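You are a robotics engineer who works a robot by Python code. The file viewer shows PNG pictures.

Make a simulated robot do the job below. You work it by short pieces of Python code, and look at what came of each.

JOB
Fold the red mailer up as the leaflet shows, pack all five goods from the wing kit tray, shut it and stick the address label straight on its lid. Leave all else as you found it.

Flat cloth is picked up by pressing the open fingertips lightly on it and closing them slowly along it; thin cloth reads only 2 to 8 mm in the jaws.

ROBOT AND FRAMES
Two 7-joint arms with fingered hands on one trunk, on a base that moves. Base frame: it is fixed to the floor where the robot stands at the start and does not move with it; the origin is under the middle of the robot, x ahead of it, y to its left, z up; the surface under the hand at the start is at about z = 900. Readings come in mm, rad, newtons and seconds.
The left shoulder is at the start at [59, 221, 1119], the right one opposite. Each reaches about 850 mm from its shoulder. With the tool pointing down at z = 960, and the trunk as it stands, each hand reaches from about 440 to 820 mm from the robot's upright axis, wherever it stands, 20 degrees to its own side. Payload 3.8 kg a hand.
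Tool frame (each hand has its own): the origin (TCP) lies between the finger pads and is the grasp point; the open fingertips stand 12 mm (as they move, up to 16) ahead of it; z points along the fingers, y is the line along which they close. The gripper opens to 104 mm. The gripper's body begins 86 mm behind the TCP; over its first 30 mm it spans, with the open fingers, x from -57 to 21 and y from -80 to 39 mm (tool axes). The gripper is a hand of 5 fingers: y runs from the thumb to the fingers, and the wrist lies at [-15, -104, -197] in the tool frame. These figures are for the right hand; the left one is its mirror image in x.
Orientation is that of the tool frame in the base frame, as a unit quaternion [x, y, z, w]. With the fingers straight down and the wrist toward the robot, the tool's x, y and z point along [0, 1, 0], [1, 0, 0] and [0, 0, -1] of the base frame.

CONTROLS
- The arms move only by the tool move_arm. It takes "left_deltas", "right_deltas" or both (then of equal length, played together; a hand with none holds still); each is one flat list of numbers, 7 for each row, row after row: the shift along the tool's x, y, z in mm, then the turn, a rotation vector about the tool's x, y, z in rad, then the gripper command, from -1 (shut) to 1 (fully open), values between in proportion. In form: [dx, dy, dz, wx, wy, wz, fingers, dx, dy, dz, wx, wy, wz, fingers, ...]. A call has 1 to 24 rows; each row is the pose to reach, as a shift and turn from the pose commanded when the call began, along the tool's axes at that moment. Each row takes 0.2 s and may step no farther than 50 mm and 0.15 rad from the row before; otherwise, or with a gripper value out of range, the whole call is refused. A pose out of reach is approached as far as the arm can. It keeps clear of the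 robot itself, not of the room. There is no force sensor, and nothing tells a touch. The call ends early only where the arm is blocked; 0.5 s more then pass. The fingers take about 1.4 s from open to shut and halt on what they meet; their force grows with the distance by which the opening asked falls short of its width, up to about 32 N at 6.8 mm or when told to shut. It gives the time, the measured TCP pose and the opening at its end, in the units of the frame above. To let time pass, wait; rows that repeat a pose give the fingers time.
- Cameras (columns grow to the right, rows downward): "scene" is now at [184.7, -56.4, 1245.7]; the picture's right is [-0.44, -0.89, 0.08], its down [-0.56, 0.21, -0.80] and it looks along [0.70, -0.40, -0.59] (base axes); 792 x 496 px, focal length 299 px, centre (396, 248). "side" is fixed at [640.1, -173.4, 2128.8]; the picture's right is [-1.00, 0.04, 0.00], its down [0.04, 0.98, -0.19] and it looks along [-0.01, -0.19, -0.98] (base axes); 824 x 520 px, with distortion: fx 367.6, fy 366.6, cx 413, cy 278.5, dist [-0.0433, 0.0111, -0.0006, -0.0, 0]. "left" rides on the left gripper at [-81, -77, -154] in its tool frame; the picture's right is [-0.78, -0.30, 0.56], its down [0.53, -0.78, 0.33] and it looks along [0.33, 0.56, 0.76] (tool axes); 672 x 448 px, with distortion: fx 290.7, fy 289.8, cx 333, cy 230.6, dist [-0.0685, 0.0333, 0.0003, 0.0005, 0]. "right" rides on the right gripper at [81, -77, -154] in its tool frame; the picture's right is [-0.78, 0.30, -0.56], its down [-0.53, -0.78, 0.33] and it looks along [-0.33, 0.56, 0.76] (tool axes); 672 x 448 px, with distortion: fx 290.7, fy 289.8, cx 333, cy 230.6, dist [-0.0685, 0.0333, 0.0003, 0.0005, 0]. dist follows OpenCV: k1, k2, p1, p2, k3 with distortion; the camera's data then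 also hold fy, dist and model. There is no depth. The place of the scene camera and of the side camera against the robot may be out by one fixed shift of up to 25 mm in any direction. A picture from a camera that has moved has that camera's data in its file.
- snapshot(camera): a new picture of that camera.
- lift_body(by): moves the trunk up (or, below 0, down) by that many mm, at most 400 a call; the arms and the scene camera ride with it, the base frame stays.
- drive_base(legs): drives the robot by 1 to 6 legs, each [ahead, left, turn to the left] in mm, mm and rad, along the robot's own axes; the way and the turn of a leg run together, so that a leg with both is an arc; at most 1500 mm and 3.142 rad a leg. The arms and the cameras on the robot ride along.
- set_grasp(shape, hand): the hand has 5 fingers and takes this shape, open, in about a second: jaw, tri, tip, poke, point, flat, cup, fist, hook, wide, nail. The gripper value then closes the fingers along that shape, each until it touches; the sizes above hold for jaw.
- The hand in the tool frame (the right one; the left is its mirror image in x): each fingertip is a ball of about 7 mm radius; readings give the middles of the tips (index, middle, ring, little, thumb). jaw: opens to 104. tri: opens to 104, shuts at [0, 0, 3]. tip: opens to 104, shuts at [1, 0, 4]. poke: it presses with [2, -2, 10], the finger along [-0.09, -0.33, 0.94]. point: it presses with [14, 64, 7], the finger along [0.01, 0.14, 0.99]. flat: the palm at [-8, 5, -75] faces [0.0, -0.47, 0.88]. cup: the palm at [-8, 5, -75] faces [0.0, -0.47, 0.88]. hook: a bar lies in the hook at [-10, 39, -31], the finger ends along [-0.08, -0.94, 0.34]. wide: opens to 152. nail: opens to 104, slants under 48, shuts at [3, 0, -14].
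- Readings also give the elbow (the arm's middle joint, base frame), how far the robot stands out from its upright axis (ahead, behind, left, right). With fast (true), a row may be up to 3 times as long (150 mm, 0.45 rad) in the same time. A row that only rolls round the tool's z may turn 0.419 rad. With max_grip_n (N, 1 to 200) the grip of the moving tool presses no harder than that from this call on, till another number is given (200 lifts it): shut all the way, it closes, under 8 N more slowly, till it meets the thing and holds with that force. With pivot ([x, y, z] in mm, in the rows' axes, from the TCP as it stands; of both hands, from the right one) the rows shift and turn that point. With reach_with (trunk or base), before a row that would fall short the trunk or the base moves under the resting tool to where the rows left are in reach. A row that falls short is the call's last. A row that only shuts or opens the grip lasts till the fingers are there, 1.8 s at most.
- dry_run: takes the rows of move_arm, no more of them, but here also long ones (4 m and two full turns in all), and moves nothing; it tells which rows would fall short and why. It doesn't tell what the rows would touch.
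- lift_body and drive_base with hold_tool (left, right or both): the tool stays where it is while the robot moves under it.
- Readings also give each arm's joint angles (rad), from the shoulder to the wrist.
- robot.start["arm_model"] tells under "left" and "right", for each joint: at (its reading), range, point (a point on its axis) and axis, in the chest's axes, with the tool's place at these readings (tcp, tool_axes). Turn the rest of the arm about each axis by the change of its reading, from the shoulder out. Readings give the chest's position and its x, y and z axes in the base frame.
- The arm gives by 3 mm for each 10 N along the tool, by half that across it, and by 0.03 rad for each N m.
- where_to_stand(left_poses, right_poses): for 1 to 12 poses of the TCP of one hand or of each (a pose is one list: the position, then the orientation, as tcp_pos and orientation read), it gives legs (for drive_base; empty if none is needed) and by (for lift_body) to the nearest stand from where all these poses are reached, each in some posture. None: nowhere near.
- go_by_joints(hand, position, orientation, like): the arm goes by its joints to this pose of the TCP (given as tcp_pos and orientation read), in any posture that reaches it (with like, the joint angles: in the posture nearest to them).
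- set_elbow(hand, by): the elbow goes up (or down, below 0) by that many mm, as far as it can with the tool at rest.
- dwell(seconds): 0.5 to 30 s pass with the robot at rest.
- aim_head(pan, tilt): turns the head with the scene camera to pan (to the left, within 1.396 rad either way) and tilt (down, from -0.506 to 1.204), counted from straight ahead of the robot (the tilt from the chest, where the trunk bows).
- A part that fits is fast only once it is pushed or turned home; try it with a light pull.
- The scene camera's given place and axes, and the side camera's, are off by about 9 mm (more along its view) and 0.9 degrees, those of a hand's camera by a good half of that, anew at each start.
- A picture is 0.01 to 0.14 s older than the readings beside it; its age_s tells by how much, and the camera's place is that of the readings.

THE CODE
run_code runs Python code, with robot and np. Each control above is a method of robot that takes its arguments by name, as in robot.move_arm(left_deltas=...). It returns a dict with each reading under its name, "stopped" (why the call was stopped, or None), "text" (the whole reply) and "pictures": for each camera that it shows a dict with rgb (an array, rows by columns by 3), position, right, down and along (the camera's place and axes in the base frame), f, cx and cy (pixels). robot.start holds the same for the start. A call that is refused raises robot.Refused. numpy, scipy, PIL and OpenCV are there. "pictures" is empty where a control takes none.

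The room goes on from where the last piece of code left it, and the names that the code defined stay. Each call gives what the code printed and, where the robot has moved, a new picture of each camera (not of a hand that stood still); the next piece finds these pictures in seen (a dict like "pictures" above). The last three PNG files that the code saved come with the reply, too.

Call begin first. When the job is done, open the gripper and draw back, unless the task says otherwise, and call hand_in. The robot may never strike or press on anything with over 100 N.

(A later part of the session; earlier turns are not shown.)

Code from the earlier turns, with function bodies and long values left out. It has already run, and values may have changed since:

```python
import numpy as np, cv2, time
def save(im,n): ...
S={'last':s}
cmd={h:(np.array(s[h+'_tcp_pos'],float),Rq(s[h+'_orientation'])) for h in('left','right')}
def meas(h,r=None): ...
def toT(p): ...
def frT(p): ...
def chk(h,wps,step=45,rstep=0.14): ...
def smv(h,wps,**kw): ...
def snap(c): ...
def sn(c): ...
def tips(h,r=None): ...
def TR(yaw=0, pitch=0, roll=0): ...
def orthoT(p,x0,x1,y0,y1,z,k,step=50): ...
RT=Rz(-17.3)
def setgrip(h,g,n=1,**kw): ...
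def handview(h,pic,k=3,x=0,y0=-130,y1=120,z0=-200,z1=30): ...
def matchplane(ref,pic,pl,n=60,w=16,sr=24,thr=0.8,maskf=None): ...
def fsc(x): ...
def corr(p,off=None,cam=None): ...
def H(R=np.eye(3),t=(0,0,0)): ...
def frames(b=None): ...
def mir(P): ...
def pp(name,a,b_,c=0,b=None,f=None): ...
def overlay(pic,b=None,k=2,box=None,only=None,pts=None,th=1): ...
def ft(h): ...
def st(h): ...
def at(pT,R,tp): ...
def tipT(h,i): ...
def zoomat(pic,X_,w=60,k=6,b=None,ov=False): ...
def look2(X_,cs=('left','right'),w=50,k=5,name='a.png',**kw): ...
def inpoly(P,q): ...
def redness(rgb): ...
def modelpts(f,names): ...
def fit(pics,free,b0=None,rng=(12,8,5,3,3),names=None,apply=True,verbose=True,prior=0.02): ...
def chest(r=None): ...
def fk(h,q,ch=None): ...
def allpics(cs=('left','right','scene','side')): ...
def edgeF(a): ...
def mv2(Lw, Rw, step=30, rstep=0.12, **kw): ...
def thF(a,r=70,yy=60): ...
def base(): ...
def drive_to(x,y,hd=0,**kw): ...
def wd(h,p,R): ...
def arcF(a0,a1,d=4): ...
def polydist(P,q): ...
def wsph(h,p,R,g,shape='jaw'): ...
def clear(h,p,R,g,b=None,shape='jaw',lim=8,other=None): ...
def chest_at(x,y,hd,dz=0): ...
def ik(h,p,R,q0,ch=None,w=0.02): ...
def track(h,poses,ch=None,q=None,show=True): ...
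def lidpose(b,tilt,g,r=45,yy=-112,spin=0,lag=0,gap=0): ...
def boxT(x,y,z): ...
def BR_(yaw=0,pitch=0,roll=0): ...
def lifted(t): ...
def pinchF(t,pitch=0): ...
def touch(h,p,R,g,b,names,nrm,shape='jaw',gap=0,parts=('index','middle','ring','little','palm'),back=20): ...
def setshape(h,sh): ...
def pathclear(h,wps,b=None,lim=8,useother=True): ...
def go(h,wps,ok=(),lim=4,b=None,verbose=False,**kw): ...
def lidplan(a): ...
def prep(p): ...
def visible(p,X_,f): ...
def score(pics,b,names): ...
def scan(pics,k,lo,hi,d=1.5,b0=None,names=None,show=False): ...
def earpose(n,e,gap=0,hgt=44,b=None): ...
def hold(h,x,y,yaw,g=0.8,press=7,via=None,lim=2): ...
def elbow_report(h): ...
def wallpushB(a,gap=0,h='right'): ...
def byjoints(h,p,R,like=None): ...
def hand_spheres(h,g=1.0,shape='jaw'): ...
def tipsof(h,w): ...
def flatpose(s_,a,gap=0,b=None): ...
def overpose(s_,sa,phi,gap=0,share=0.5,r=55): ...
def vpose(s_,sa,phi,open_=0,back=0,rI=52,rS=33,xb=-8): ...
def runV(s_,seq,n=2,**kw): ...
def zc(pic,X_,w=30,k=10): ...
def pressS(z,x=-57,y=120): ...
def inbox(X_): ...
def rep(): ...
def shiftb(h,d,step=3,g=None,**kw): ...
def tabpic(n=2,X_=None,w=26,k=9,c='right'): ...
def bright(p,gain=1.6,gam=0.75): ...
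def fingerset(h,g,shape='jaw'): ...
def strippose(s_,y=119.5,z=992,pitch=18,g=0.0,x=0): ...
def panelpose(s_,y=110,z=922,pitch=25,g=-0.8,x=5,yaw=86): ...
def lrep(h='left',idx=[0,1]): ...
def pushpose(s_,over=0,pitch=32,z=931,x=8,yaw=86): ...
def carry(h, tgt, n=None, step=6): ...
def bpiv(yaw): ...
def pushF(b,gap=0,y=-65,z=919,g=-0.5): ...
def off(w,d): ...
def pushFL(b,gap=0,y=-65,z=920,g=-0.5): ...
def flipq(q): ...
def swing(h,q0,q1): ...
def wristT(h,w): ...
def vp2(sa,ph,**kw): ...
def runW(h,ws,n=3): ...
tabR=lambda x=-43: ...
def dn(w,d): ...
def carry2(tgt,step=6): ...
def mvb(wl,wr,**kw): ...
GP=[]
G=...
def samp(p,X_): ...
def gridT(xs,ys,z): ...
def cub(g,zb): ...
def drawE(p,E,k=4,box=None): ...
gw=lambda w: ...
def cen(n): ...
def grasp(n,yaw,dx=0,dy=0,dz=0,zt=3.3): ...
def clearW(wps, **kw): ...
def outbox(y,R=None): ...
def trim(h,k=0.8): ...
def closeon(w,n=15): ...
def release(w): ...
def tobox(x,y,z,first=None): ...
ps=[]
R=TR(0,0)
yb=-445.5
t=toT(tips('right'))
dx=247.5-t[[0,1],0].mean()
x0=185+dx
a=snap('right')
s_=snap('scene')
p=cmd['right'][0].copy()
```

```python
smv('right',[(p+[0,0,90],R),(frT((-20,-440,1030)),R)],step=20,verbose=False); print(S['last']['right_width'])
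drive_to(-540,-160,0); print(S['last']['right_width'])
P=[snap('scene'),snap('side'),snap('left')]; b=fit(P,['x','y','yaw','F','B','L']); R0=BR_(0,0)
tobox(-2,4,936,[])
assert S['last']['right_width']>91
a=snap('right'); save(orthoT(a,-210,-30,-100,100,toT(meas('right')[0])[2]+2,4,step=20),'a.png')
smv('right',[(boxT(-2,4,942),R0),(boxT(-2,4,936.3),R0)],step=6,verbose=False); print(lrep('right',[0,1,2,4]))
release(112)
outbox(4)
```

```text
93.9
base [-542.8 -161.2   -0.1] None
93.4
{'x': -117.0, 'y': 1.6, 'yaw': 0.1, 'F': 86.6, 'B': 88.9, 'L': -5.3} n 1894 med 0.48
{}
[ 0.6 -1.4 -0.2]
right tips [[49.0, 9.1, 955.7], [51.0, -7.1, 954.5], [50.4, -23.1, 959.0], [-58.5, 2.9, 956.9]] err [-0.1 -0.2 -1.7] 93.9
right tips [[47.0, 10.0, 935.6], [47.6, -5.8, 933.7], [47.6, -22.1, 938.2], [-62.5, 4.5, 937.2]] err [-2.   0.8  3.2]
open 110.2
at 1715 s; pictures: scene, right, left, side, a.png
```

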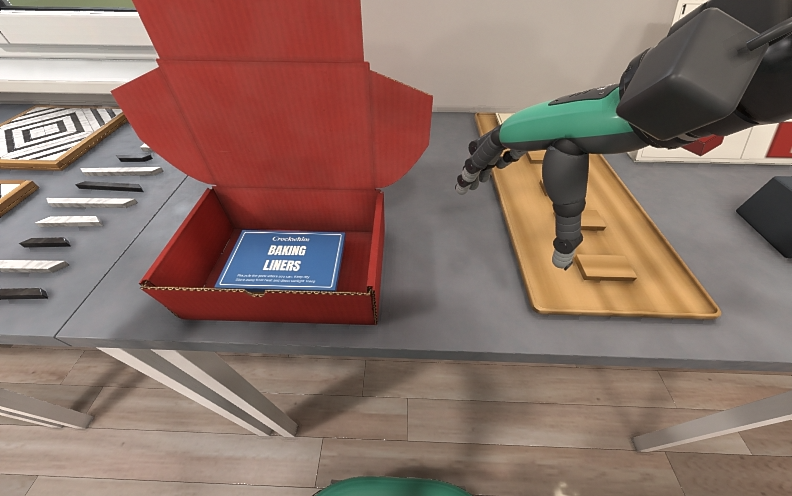

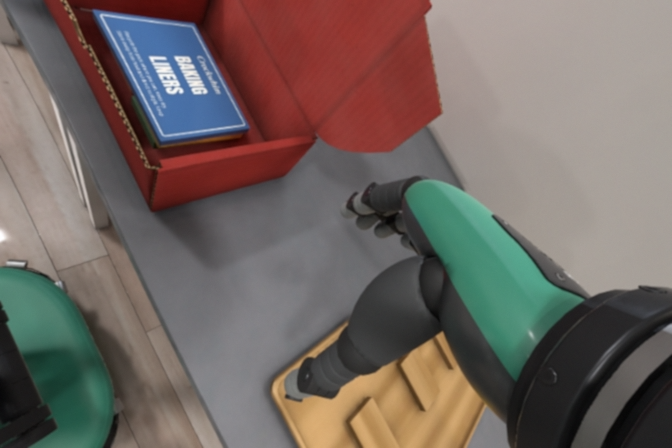

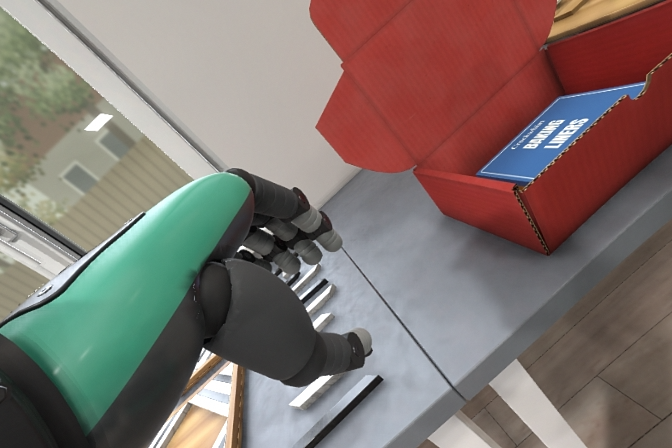

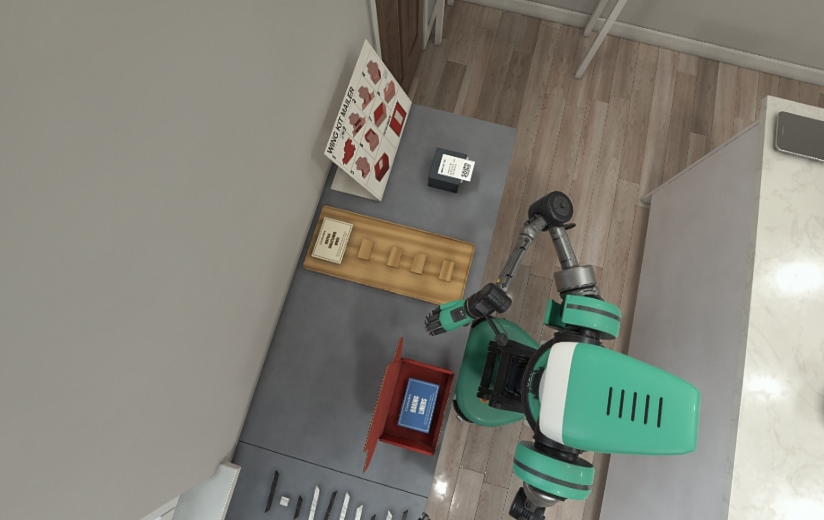

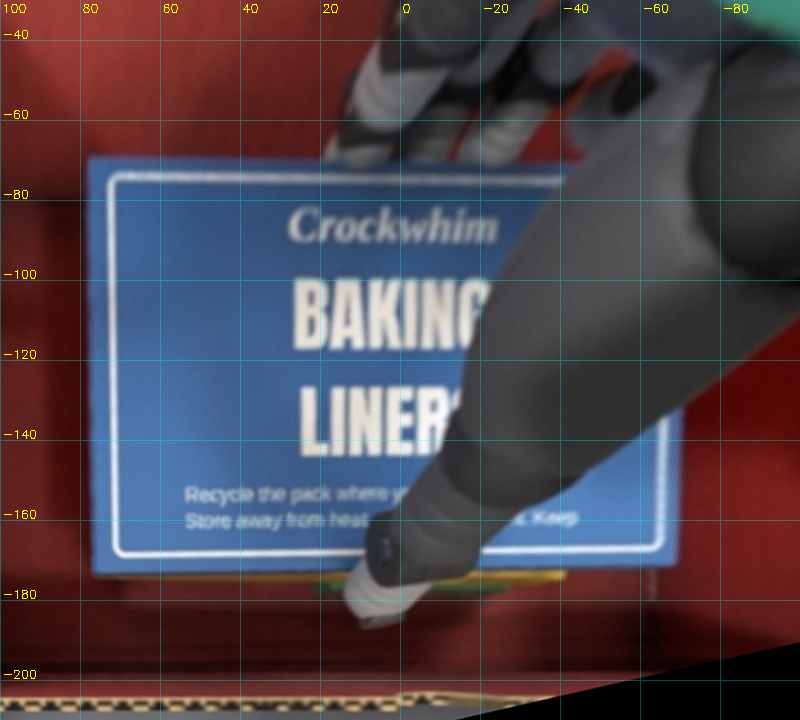

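```python
R=TR(0,0)
smv('right',[(frT((-20,-420,1030)),R,gw(116))],verbose=False)
drive_to(-452,-225,0); print(toT(cmd['left'][0]))
yb=-446.5; p=frT((308,yb,920.6)); print(round(wd('right',p,R)),round(wd('right',p+[0,0,60],R))); print(chk('right',[(p+[0,0,60],R),(p,R)]))
smv('right',[(p+[0,0,60],R),(p+[0,0,22],R)],step=25,verbose=False); print(trim('right')); elbow_report('right'); print(toT(tips('right'))[[0,1,2,4]].round(1).tolist())
a=snap('right'); save(orthoT(a,230,400,-540,-350,920.5,4,step=20),'a.png')
```

```text
base [-450.4 -224.2   -0.2] None
[-141.411  214.328 1050.4  ]
599 601
(True, 'every row is in reach\nright fingertips at the last pose, as now bent (base frame): [[971.0, -574.0, 922.0], [967.0, -590.0, 922.0], [962.0, -607.0, 926.0], [950.0, -617.0, 942.0], [846.0, -541.0, 923.0]]')
[-2.9  0.4  1.4]
right elbow [-117. -532. 1127.] wrist [ 204. -459. 1141.] [1.686, 0.407, -1.433, 0.728, 1.229, -1.016, 0.374]
[[372.0, -440.2, 943.1], [373.1, -457.1, 942.6], [373.0, -473.6, 946.3], [244.1, -444.3, 943.5]]
at 1723 s; pictures: scene, right, left, side, a.png
```

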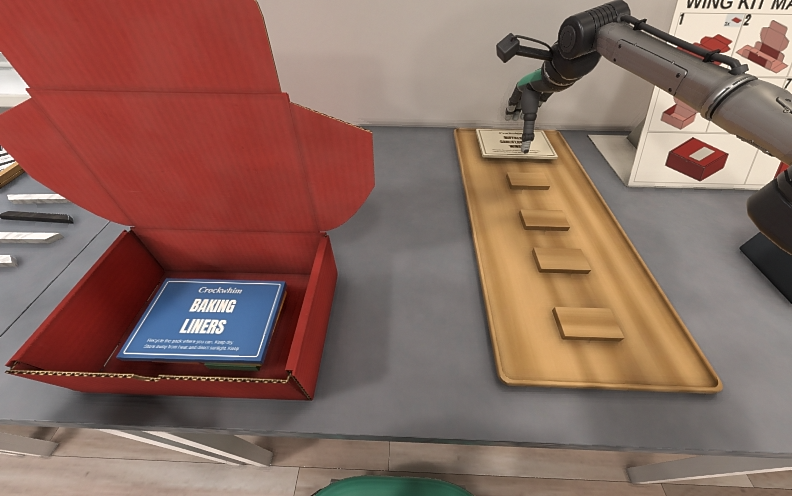

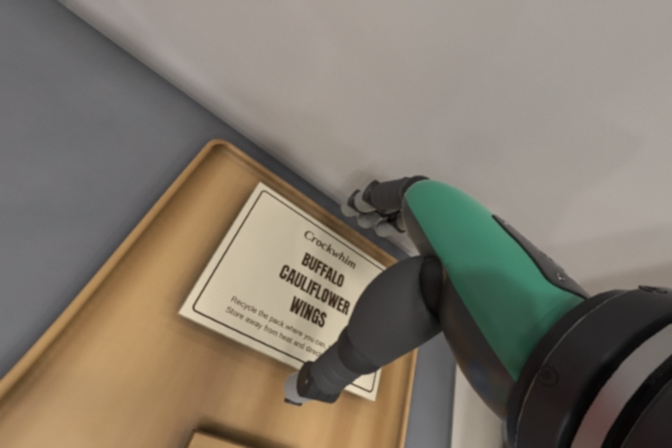

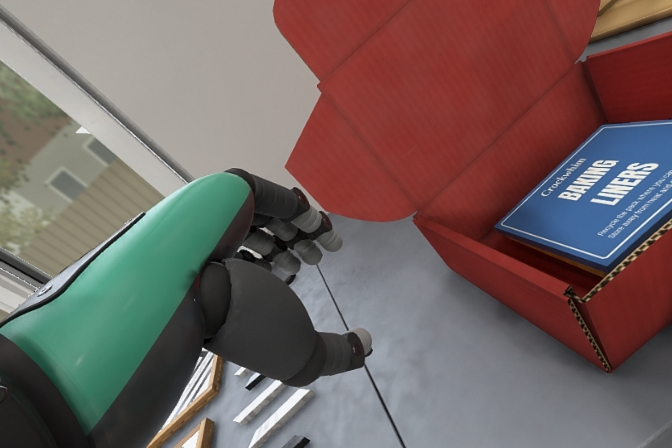

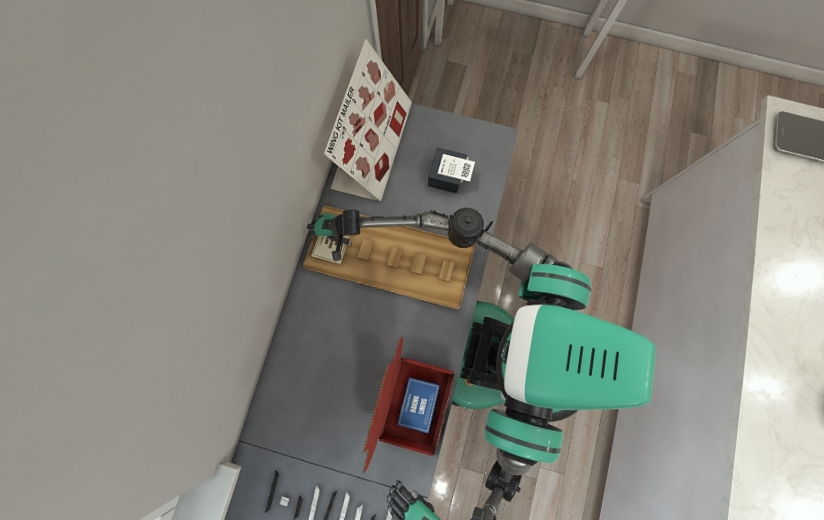

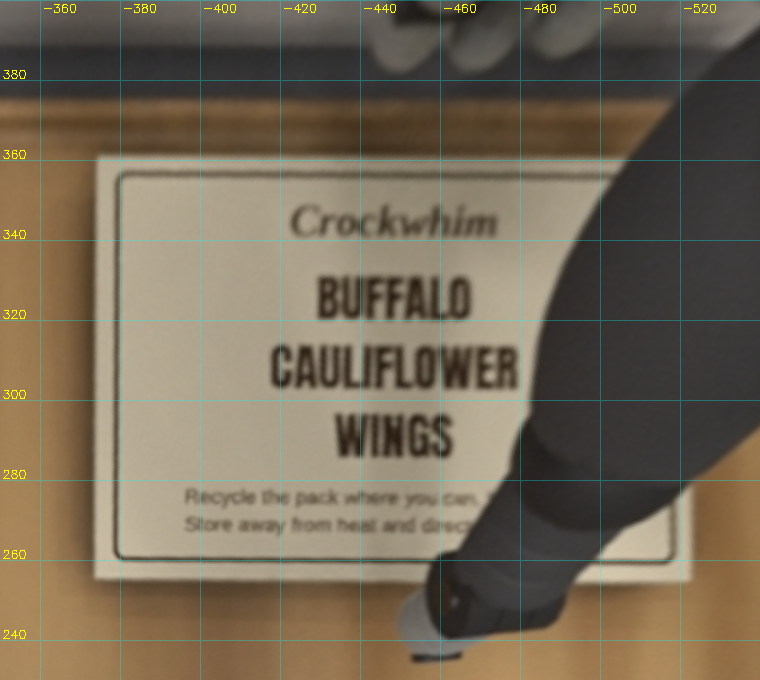

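```python
p=frT((308,yb,920.0))
smv('right',[(p,R)],step=6,verbose=False); print(trim('right'),toT(tips('right'))[[0,1,2,4]].round(1).tolist())
closeon(105,12)
smv('right',[(p+[0,0,12],R)],step=4,verbose=False); print(S['last']['right_width'],ft('right')[[0,1,4]].tolist())
if S['last']['right_width']>98: smv('right',[(p+[0,0,30],R)],step=6,verbose=False); print(S['last']['right_width'])
save(zc(snap('scene'),p+[0,0,20],45,9),'b.png')
```

```text
[ 2.2 -0.2 -0.2] [[371.5, -440.7, 921.4], [372.6, -457.6, 920.9], [372.5, -474.1, 924.6], [243.6, -444.8, 921.4]]
104.2 [[366.7, -439.8, 919.1], [365.8, -457.2, 918.1], [366.3, -473.7, 922.5], [249.7, -446.0, 919.7]]
99.8 [[6.0, 57.5, 2.9], [-11.2, 57.5, 4.1], [-0.2, -58.7, 2.5]]
94.4
at 1729 s; pictures: scene, right, side, b.png
```

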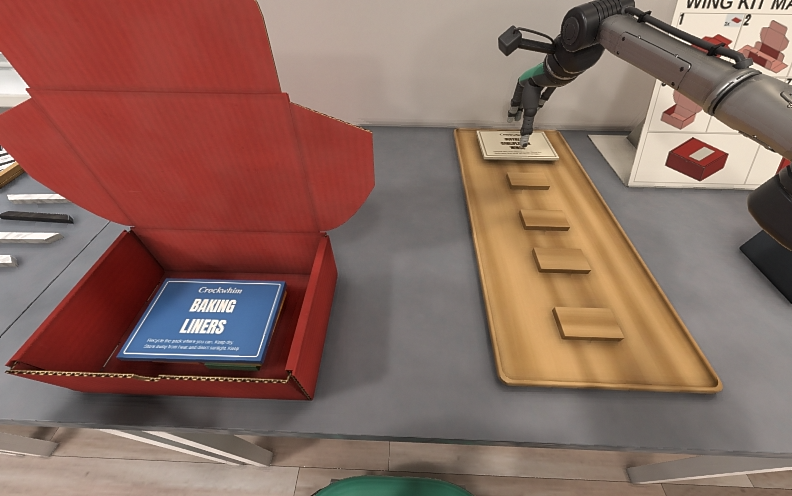

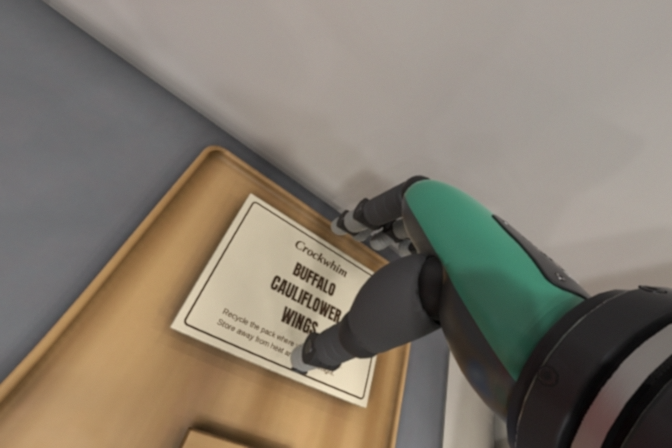

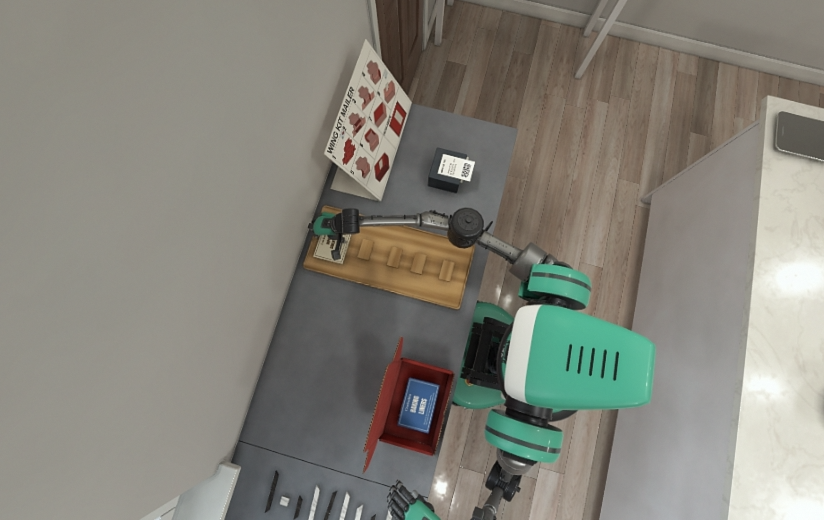

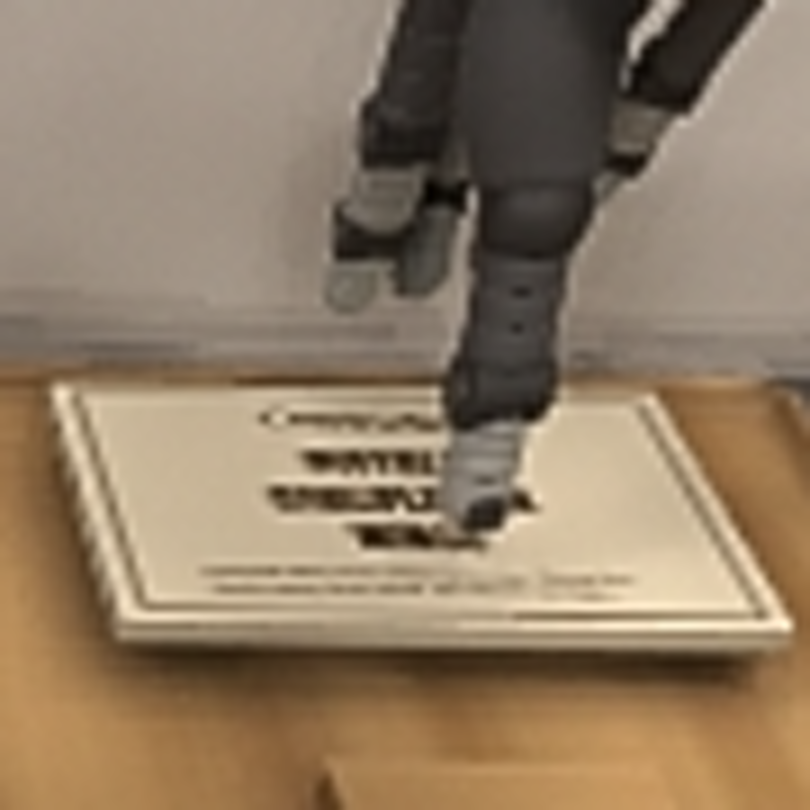

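```python
setgrip('right',gw(118),3,verbose=False)
a=snap('right'); s_=snap('scene'); save(np.hstack([orthoT(a,230,400,-540,-350,920.5,4,step=20),orthoT(s_,230,400,-540,-350,920.5,4,step=20)]),'a.png')
# tray floor height from the grain
xs=np.arange(115,150,1.); ys=np.arange(-500,-380,1.)
views=[ps[0],GP[1],GP[0],GP[3]]
x0,x1,y0,y1=60,100,-480,-415
for nm,pic in (('s',s_),):
    save(drawE(pic,cub([-35,10,-481,-413,915.7],905.7)+cub([58,102.5,-482,-413,915.7],905.7),10,(500,195,620,285)),'b.png')
```

```text
at 1734 s; pictures: scene, right, side, a.png, b.png
```

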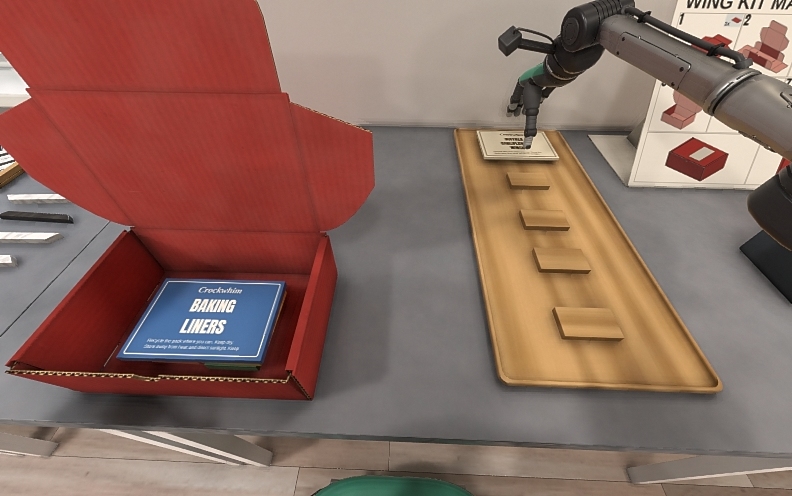

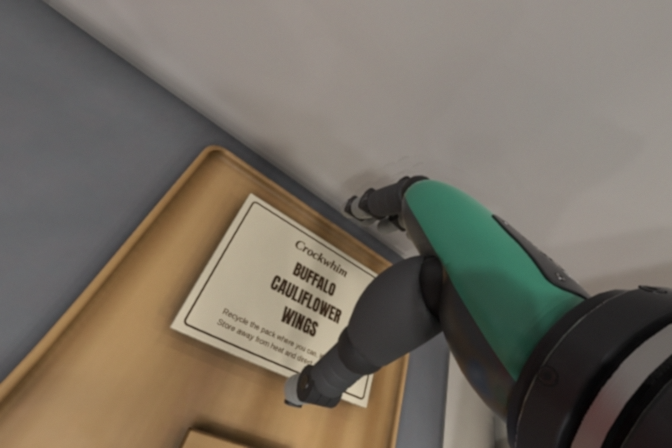

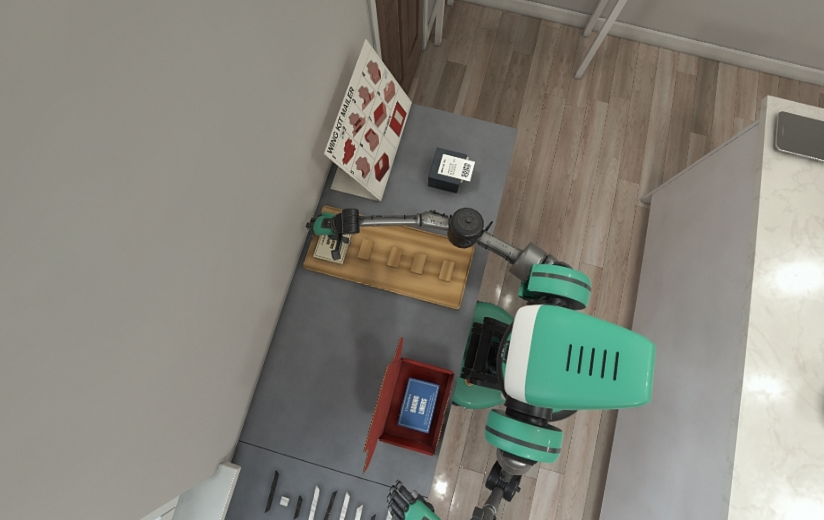

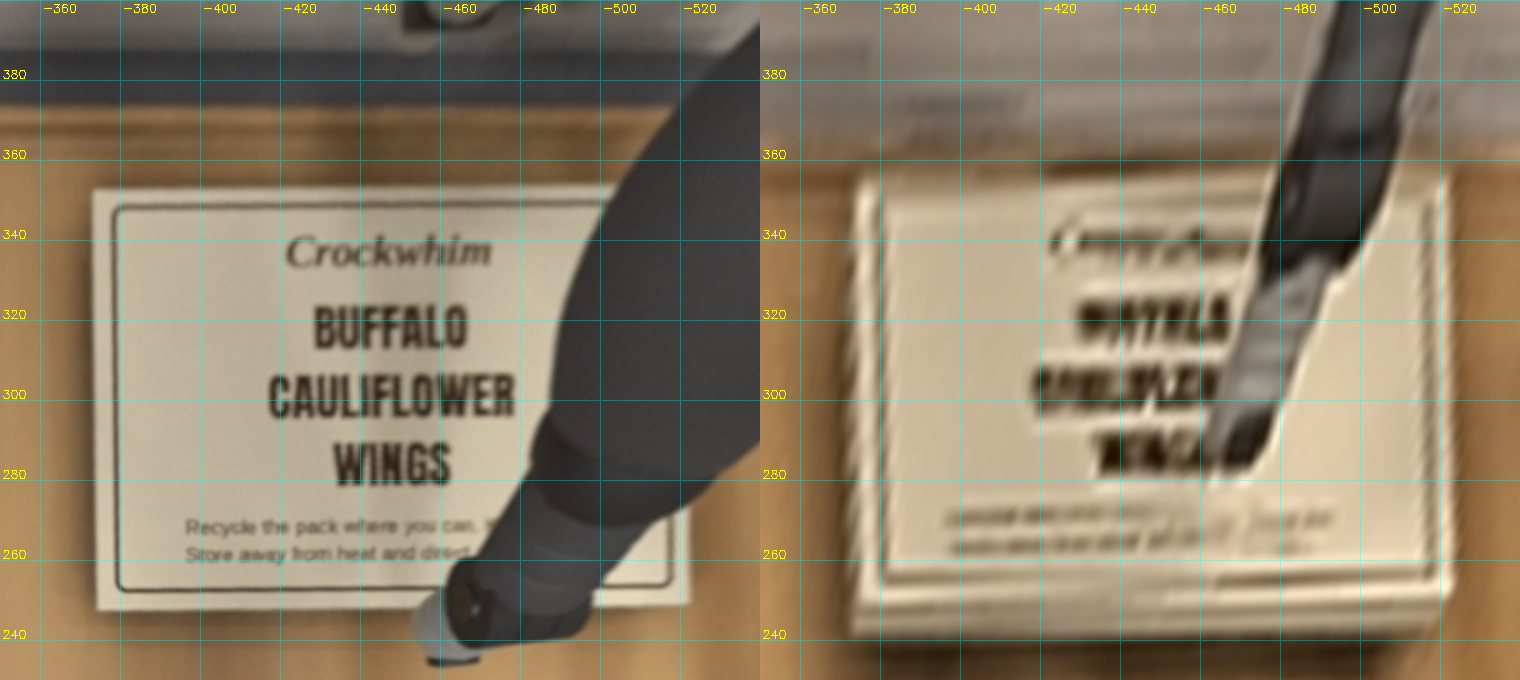

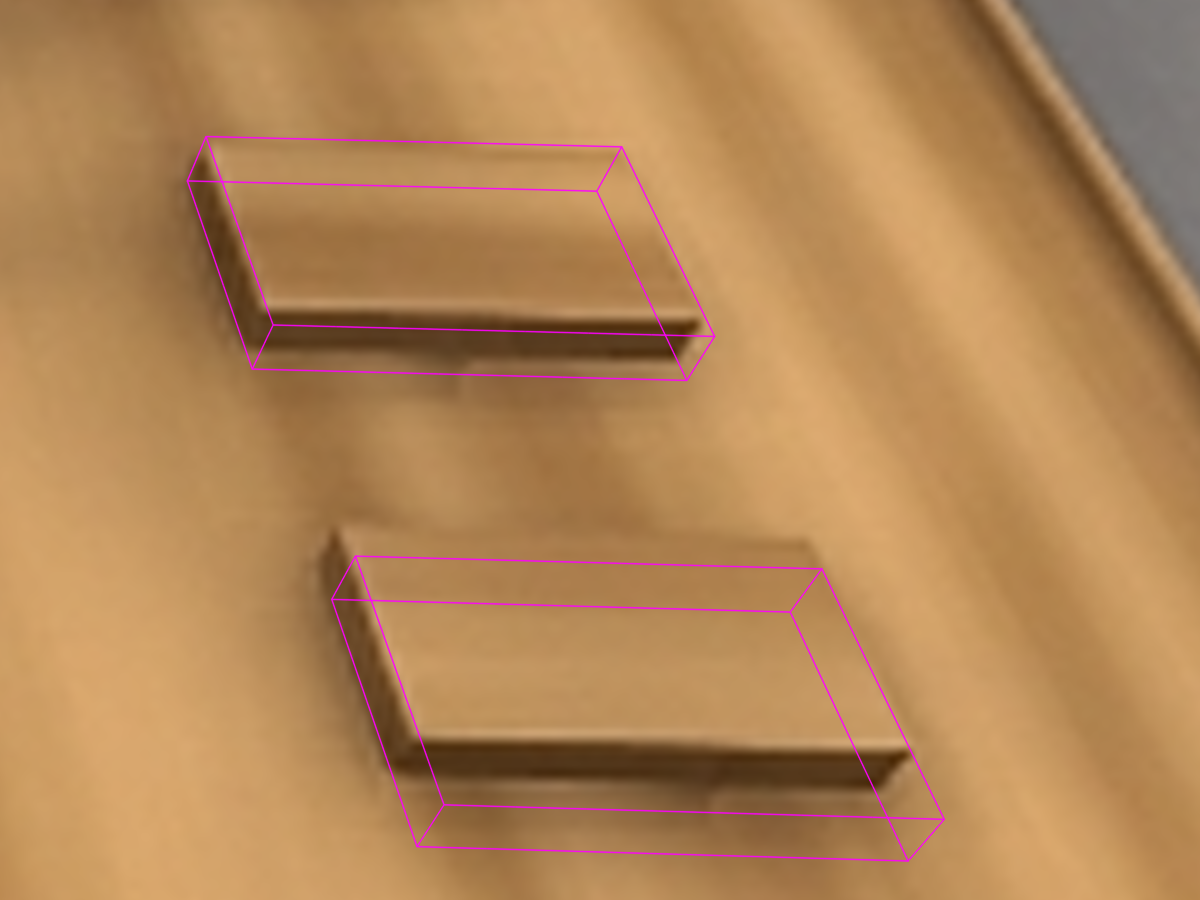

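```python
p=frT((300.7,-446,917.8))
smv('right',[(p+[0,0,20],R,gw(117))],step=8,verbose=False); print(trim('right'))
smv('right',[(p,R)],step=5,verbose=False); print(trim('right'),toT(tips('right'))[[0,1,2,4]].round(1).tolist())
closeon(105,12)
for dz in (4,8,14,24):
    smv('right',[(p+[0,0,dz],R)],step=3,verbose=False); print(dz,S['last']['right_width'],ft('right')[[0,1,2,4]].tolist())
save(np.hstack([zc(snap('scene'),p+[0,0,20],45,8),cv2.resize(snap('right')['rgb'][120:448,150:478],(720,720))]),'b.png')
```

```text
[-0.6 -0.4  2.4]
[ 1.  -0.1 -0.3] [[361.3, -440.4, 915.8], [365.1, -456.7, 917.8], [365.9, -473.4, 922.1], [233.5, -445.9, 920.1]]
96.9 [[357.9, -438.0, 915.7], [357.7, -455.2, 915.9], [358.5, -472.8, 918.6], [240.8, -444.4, 916.9]]
4 96.9 [[5.8, 56.3, 3.1], [-10.9, 58.3, 2.5], [-28.5, 58.0, 0.2], [-0.3, -60.9, 0.9]]
8 96.7 [[5.7, 57.1, 2.9], [-10.9, 58.3, 2.5], [-28.5, 58.0, 0.2], [-0.3, -60.9, 0.9]]
14 95.7 [[6.2, 57.5, 2.9], [-10.9, 58.3, 2.5], [-28.5, 58.0, 0.2], [-0.3, -60.9, 0.9]]
24 93.7 [[5.9, 51.7, 3.8], [-11.2, 53.0, 4.1], [-28.7, 53.5, 0.8], [-1.4, -53.5, 3.5]]
at 1743 s; pictures: scene, right, side, b.png
```

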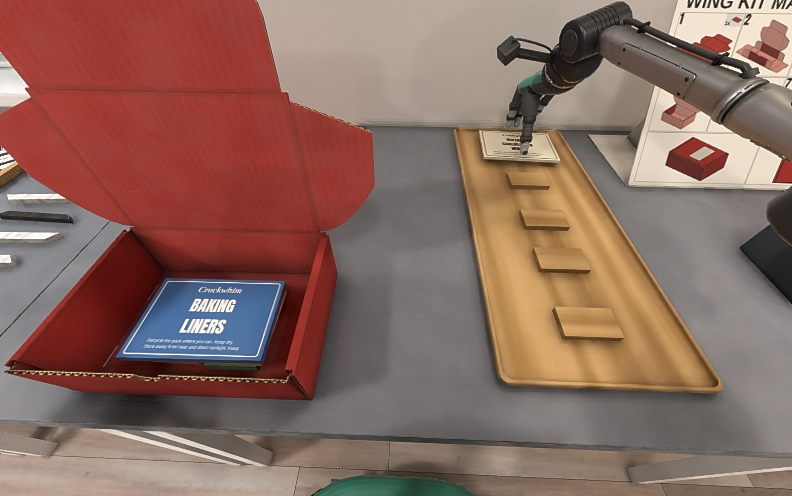

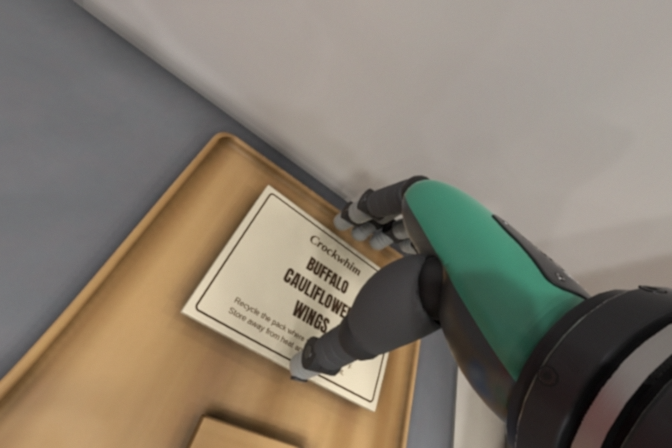

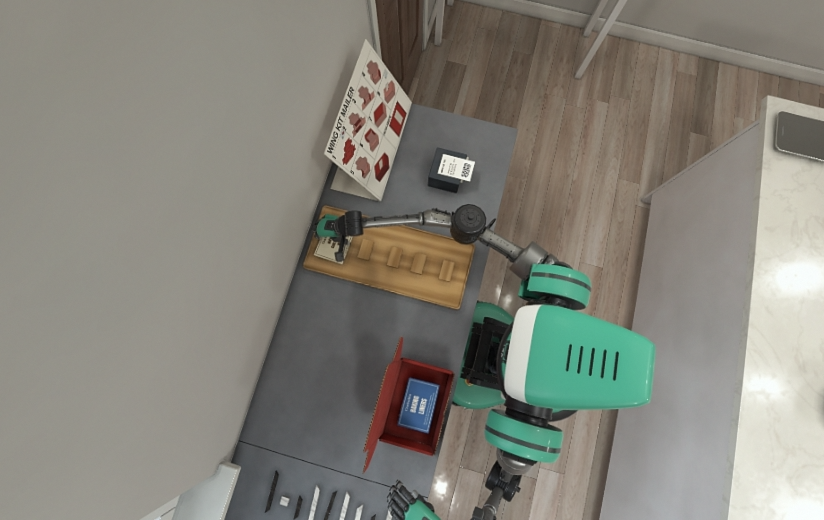

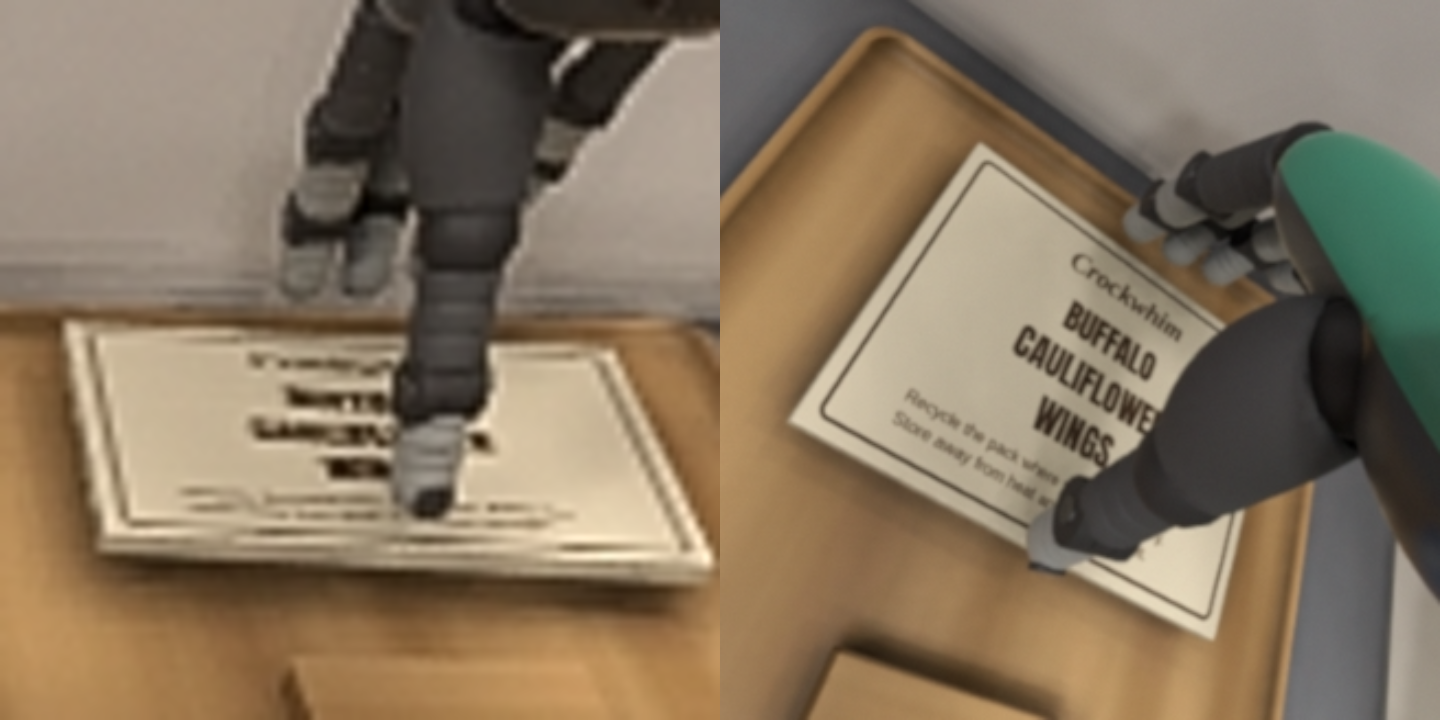

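```python
smv('right',[(frT((295,-480,975)),R,gw(118))],verbose=False)
a=snap('right'); save(orthoT(a,220,390,-550,-350,920.5,5,step=20),'a.png')
```

```text
at 1744 s; pictures: scene, right, side, a.png
```

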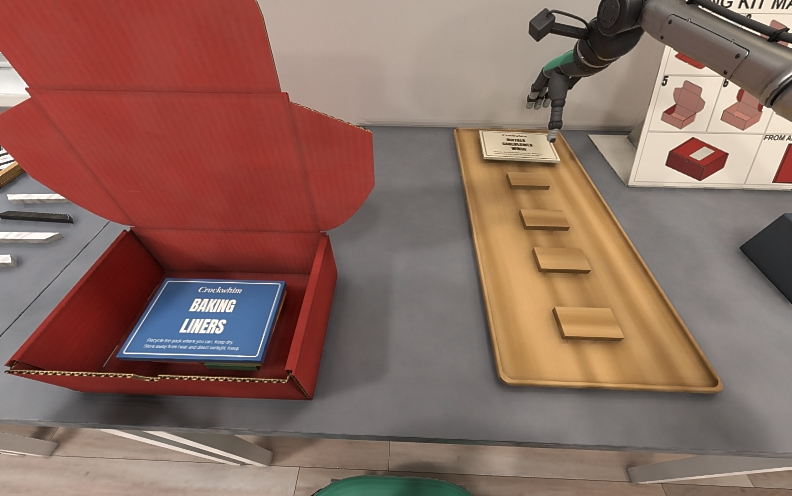

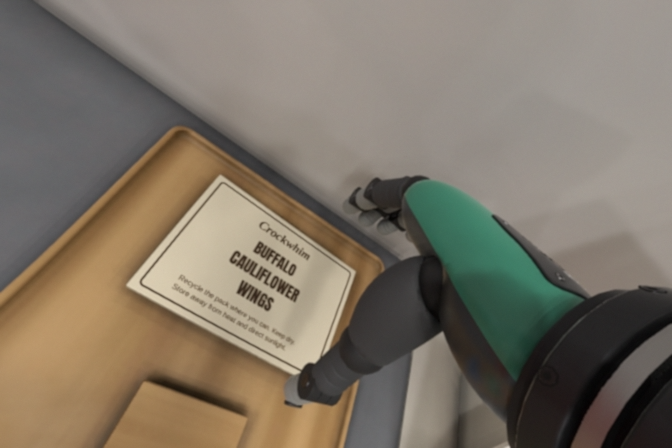

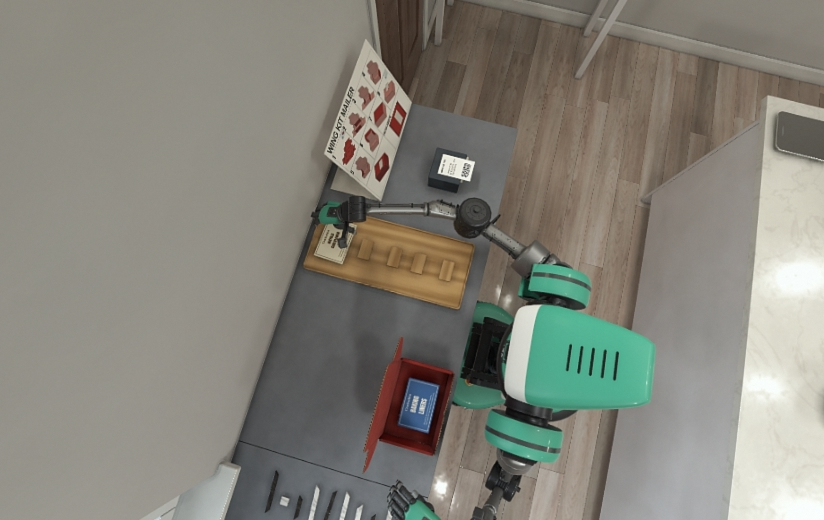

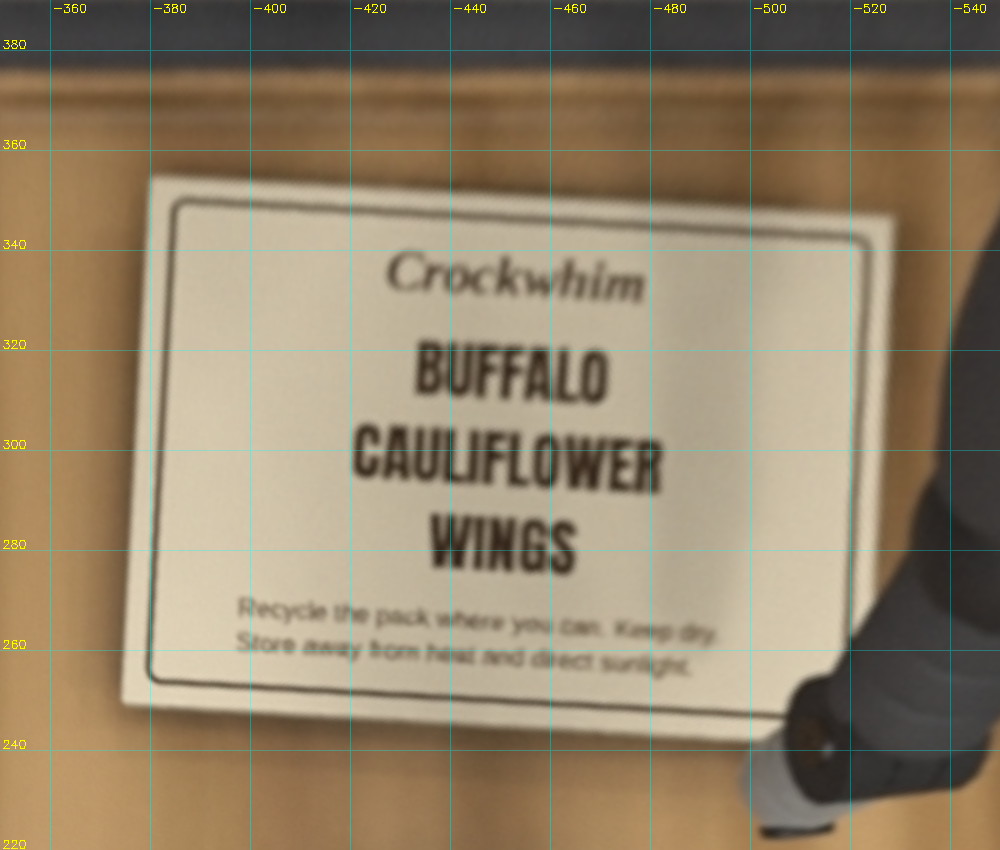

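```python
R=TR(-3.2,1.0,3.0); p=frT((298,-449,917))
smv('right',[(p+[0,0,45],R,gw(114)),(p+[0,0,18],R,gw(114))],step=10,verbose=False); print(trim('right')); print(toT(tips('right'))[[0,1,2,4]].round(1).tolist())
for dz in (6,0,-1.5,-3,-4.5):
    smv('right',[(p+[0,0,dz],R)],step=5,verbose=False); print(dz,(RT.T@(meas('right')[0]-cmd['right'][0])).round(1),toT(tips('right'))[[0,1,2,4]].round(1).tolist())
```

```text
[ 0.4  1.5 -0.9]
[[362.9, -446.8, 936.6], [362.4, -463.6, 934.9], [360.2, -480.5, 937.9], [233.6, -445.4, 935.1]]
6 [-0.5  1.   0.2] [[361.9, -446.0, 924.6], [361.4, -462.8, 922.9], [359.2, -479.7, 925.9], [232.6, -444.6, 923.1]]
0 [-0.4  0.5  0. ] [[362.0, -446.5, 918.4], [361.4, -463.3, 916.7], [359.3, -480.2, 919.7], [232.6, -445.1, 916.9]]
-1.5 [-0.7  0.6  1.1] [[361.7, -446.3, 918.0], [361.2, -463.2, 916.3], [359.0, -480.0, 919.3], [232.4, -445.0, 916.5]]
-3 [-0.7 -0.8  0. ] [[361.8, -447.8, 915.4], [361.2, -464.6, 913.7], [359.1, -481.5, 916.7], [232.4, -446.4, 913.9]]
-4.5 [-0.2  0.4  0.2] [[362.2, -446.5, 914.3], [361.6, -463.3, 912.7], [359.5, -480.2, 915.7], [232.9, -445.1, 912.3]]
at 1750 s; pictures: scene, right, side
```

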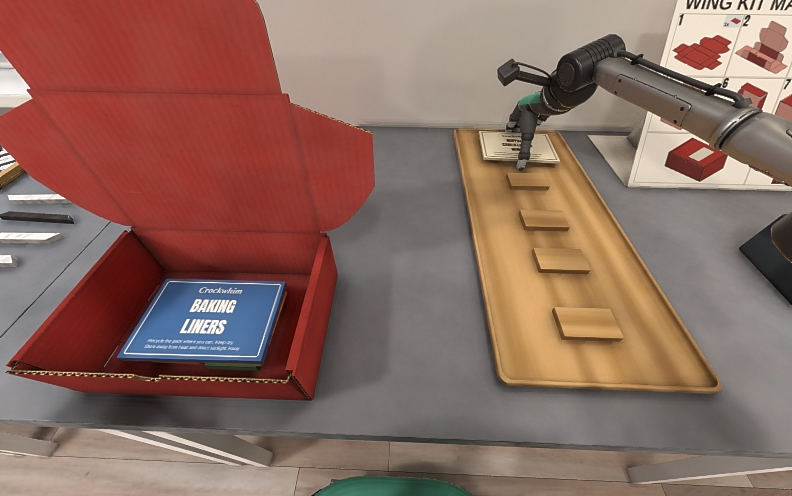

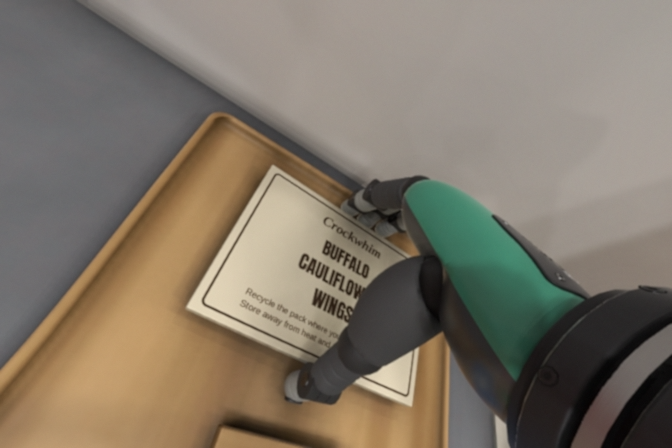

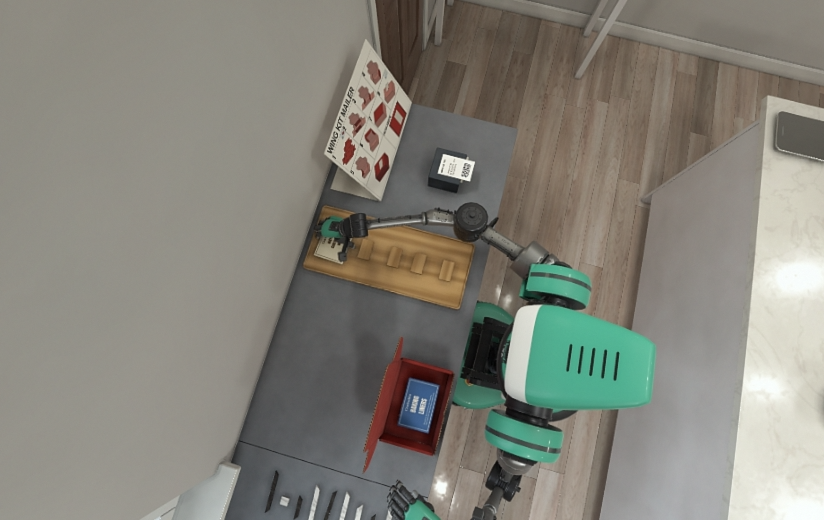

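```python
p=cmd['right'][0].copy()
setgrip('right',gw(90),1,max_grip_n=15,verbose=False); setgrip('right',gw(90),4,verbose=False)
def gr(): return '%.1f %s'%(S['last']['right_width'],ft('right')[[0,1,2,4]].tolist())
print(gr(),toT(tips('right'))[[0,1,2,4]].round(1).tolist())
for dz in (3,6):
    smv('right',[(p+[0,0,dz],R)],step=3,verbose=False); print(dz,gr())
for i in range(3):
    S['last']=robot.dwell(seconds=3); print(gr())
save(np.hstack([zc(snap('scene'),p+[0,0,20],45,8),cv2.resize(snap('right')['rgb'][120:448,150:478],(720,720))]),'b.png')
```

```text
97.9 [[6.7, 60.2, 2.0], [-10.9, 57.8, 2.8], [-27.2, 57.6, 0.3], [-0.3, -58.3, 2.1]] [[357.8, -445.6, 915.2], [354.4, -463.0, 913.4], [353.2, -479.3, 915.1], [239.2, -445.3, 911.5]]
3 98.0 [[6.7, 60.2, 2.0], [-10.9, 57.8, 2.8], [-27.2, 57.6, 0.3], [-0.3, -58.3, 2.1]]
6 98.5 [[6.1, 59.4, 1.8], [-10.9, 57.8, 2.8], [-27.9, 58.4, -0.5], [-0.3, -58.3, 2.1]]
98.5 [[6.1, 59.4, 1.8], [-10.9, 57.8, 2.8], [-27.9, 58.4, -0.5], [-0.3, -58.3, 2.1]]
97.2 [[6.6, 58.7, 3.9], [-10.9, 57.8, 2.8], [-27.4, 57.2, 1.2], [-0.2, -60.6, 0.3]]
103.4 [[6.6, 58.7, 3.9], [-10.9, 57.8, 2.8], [-27.4, 57.2, 1.2], [-0.2, -60.6, 0.3]]
at 1763 s; pictures: scene, right, side, b.png
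```

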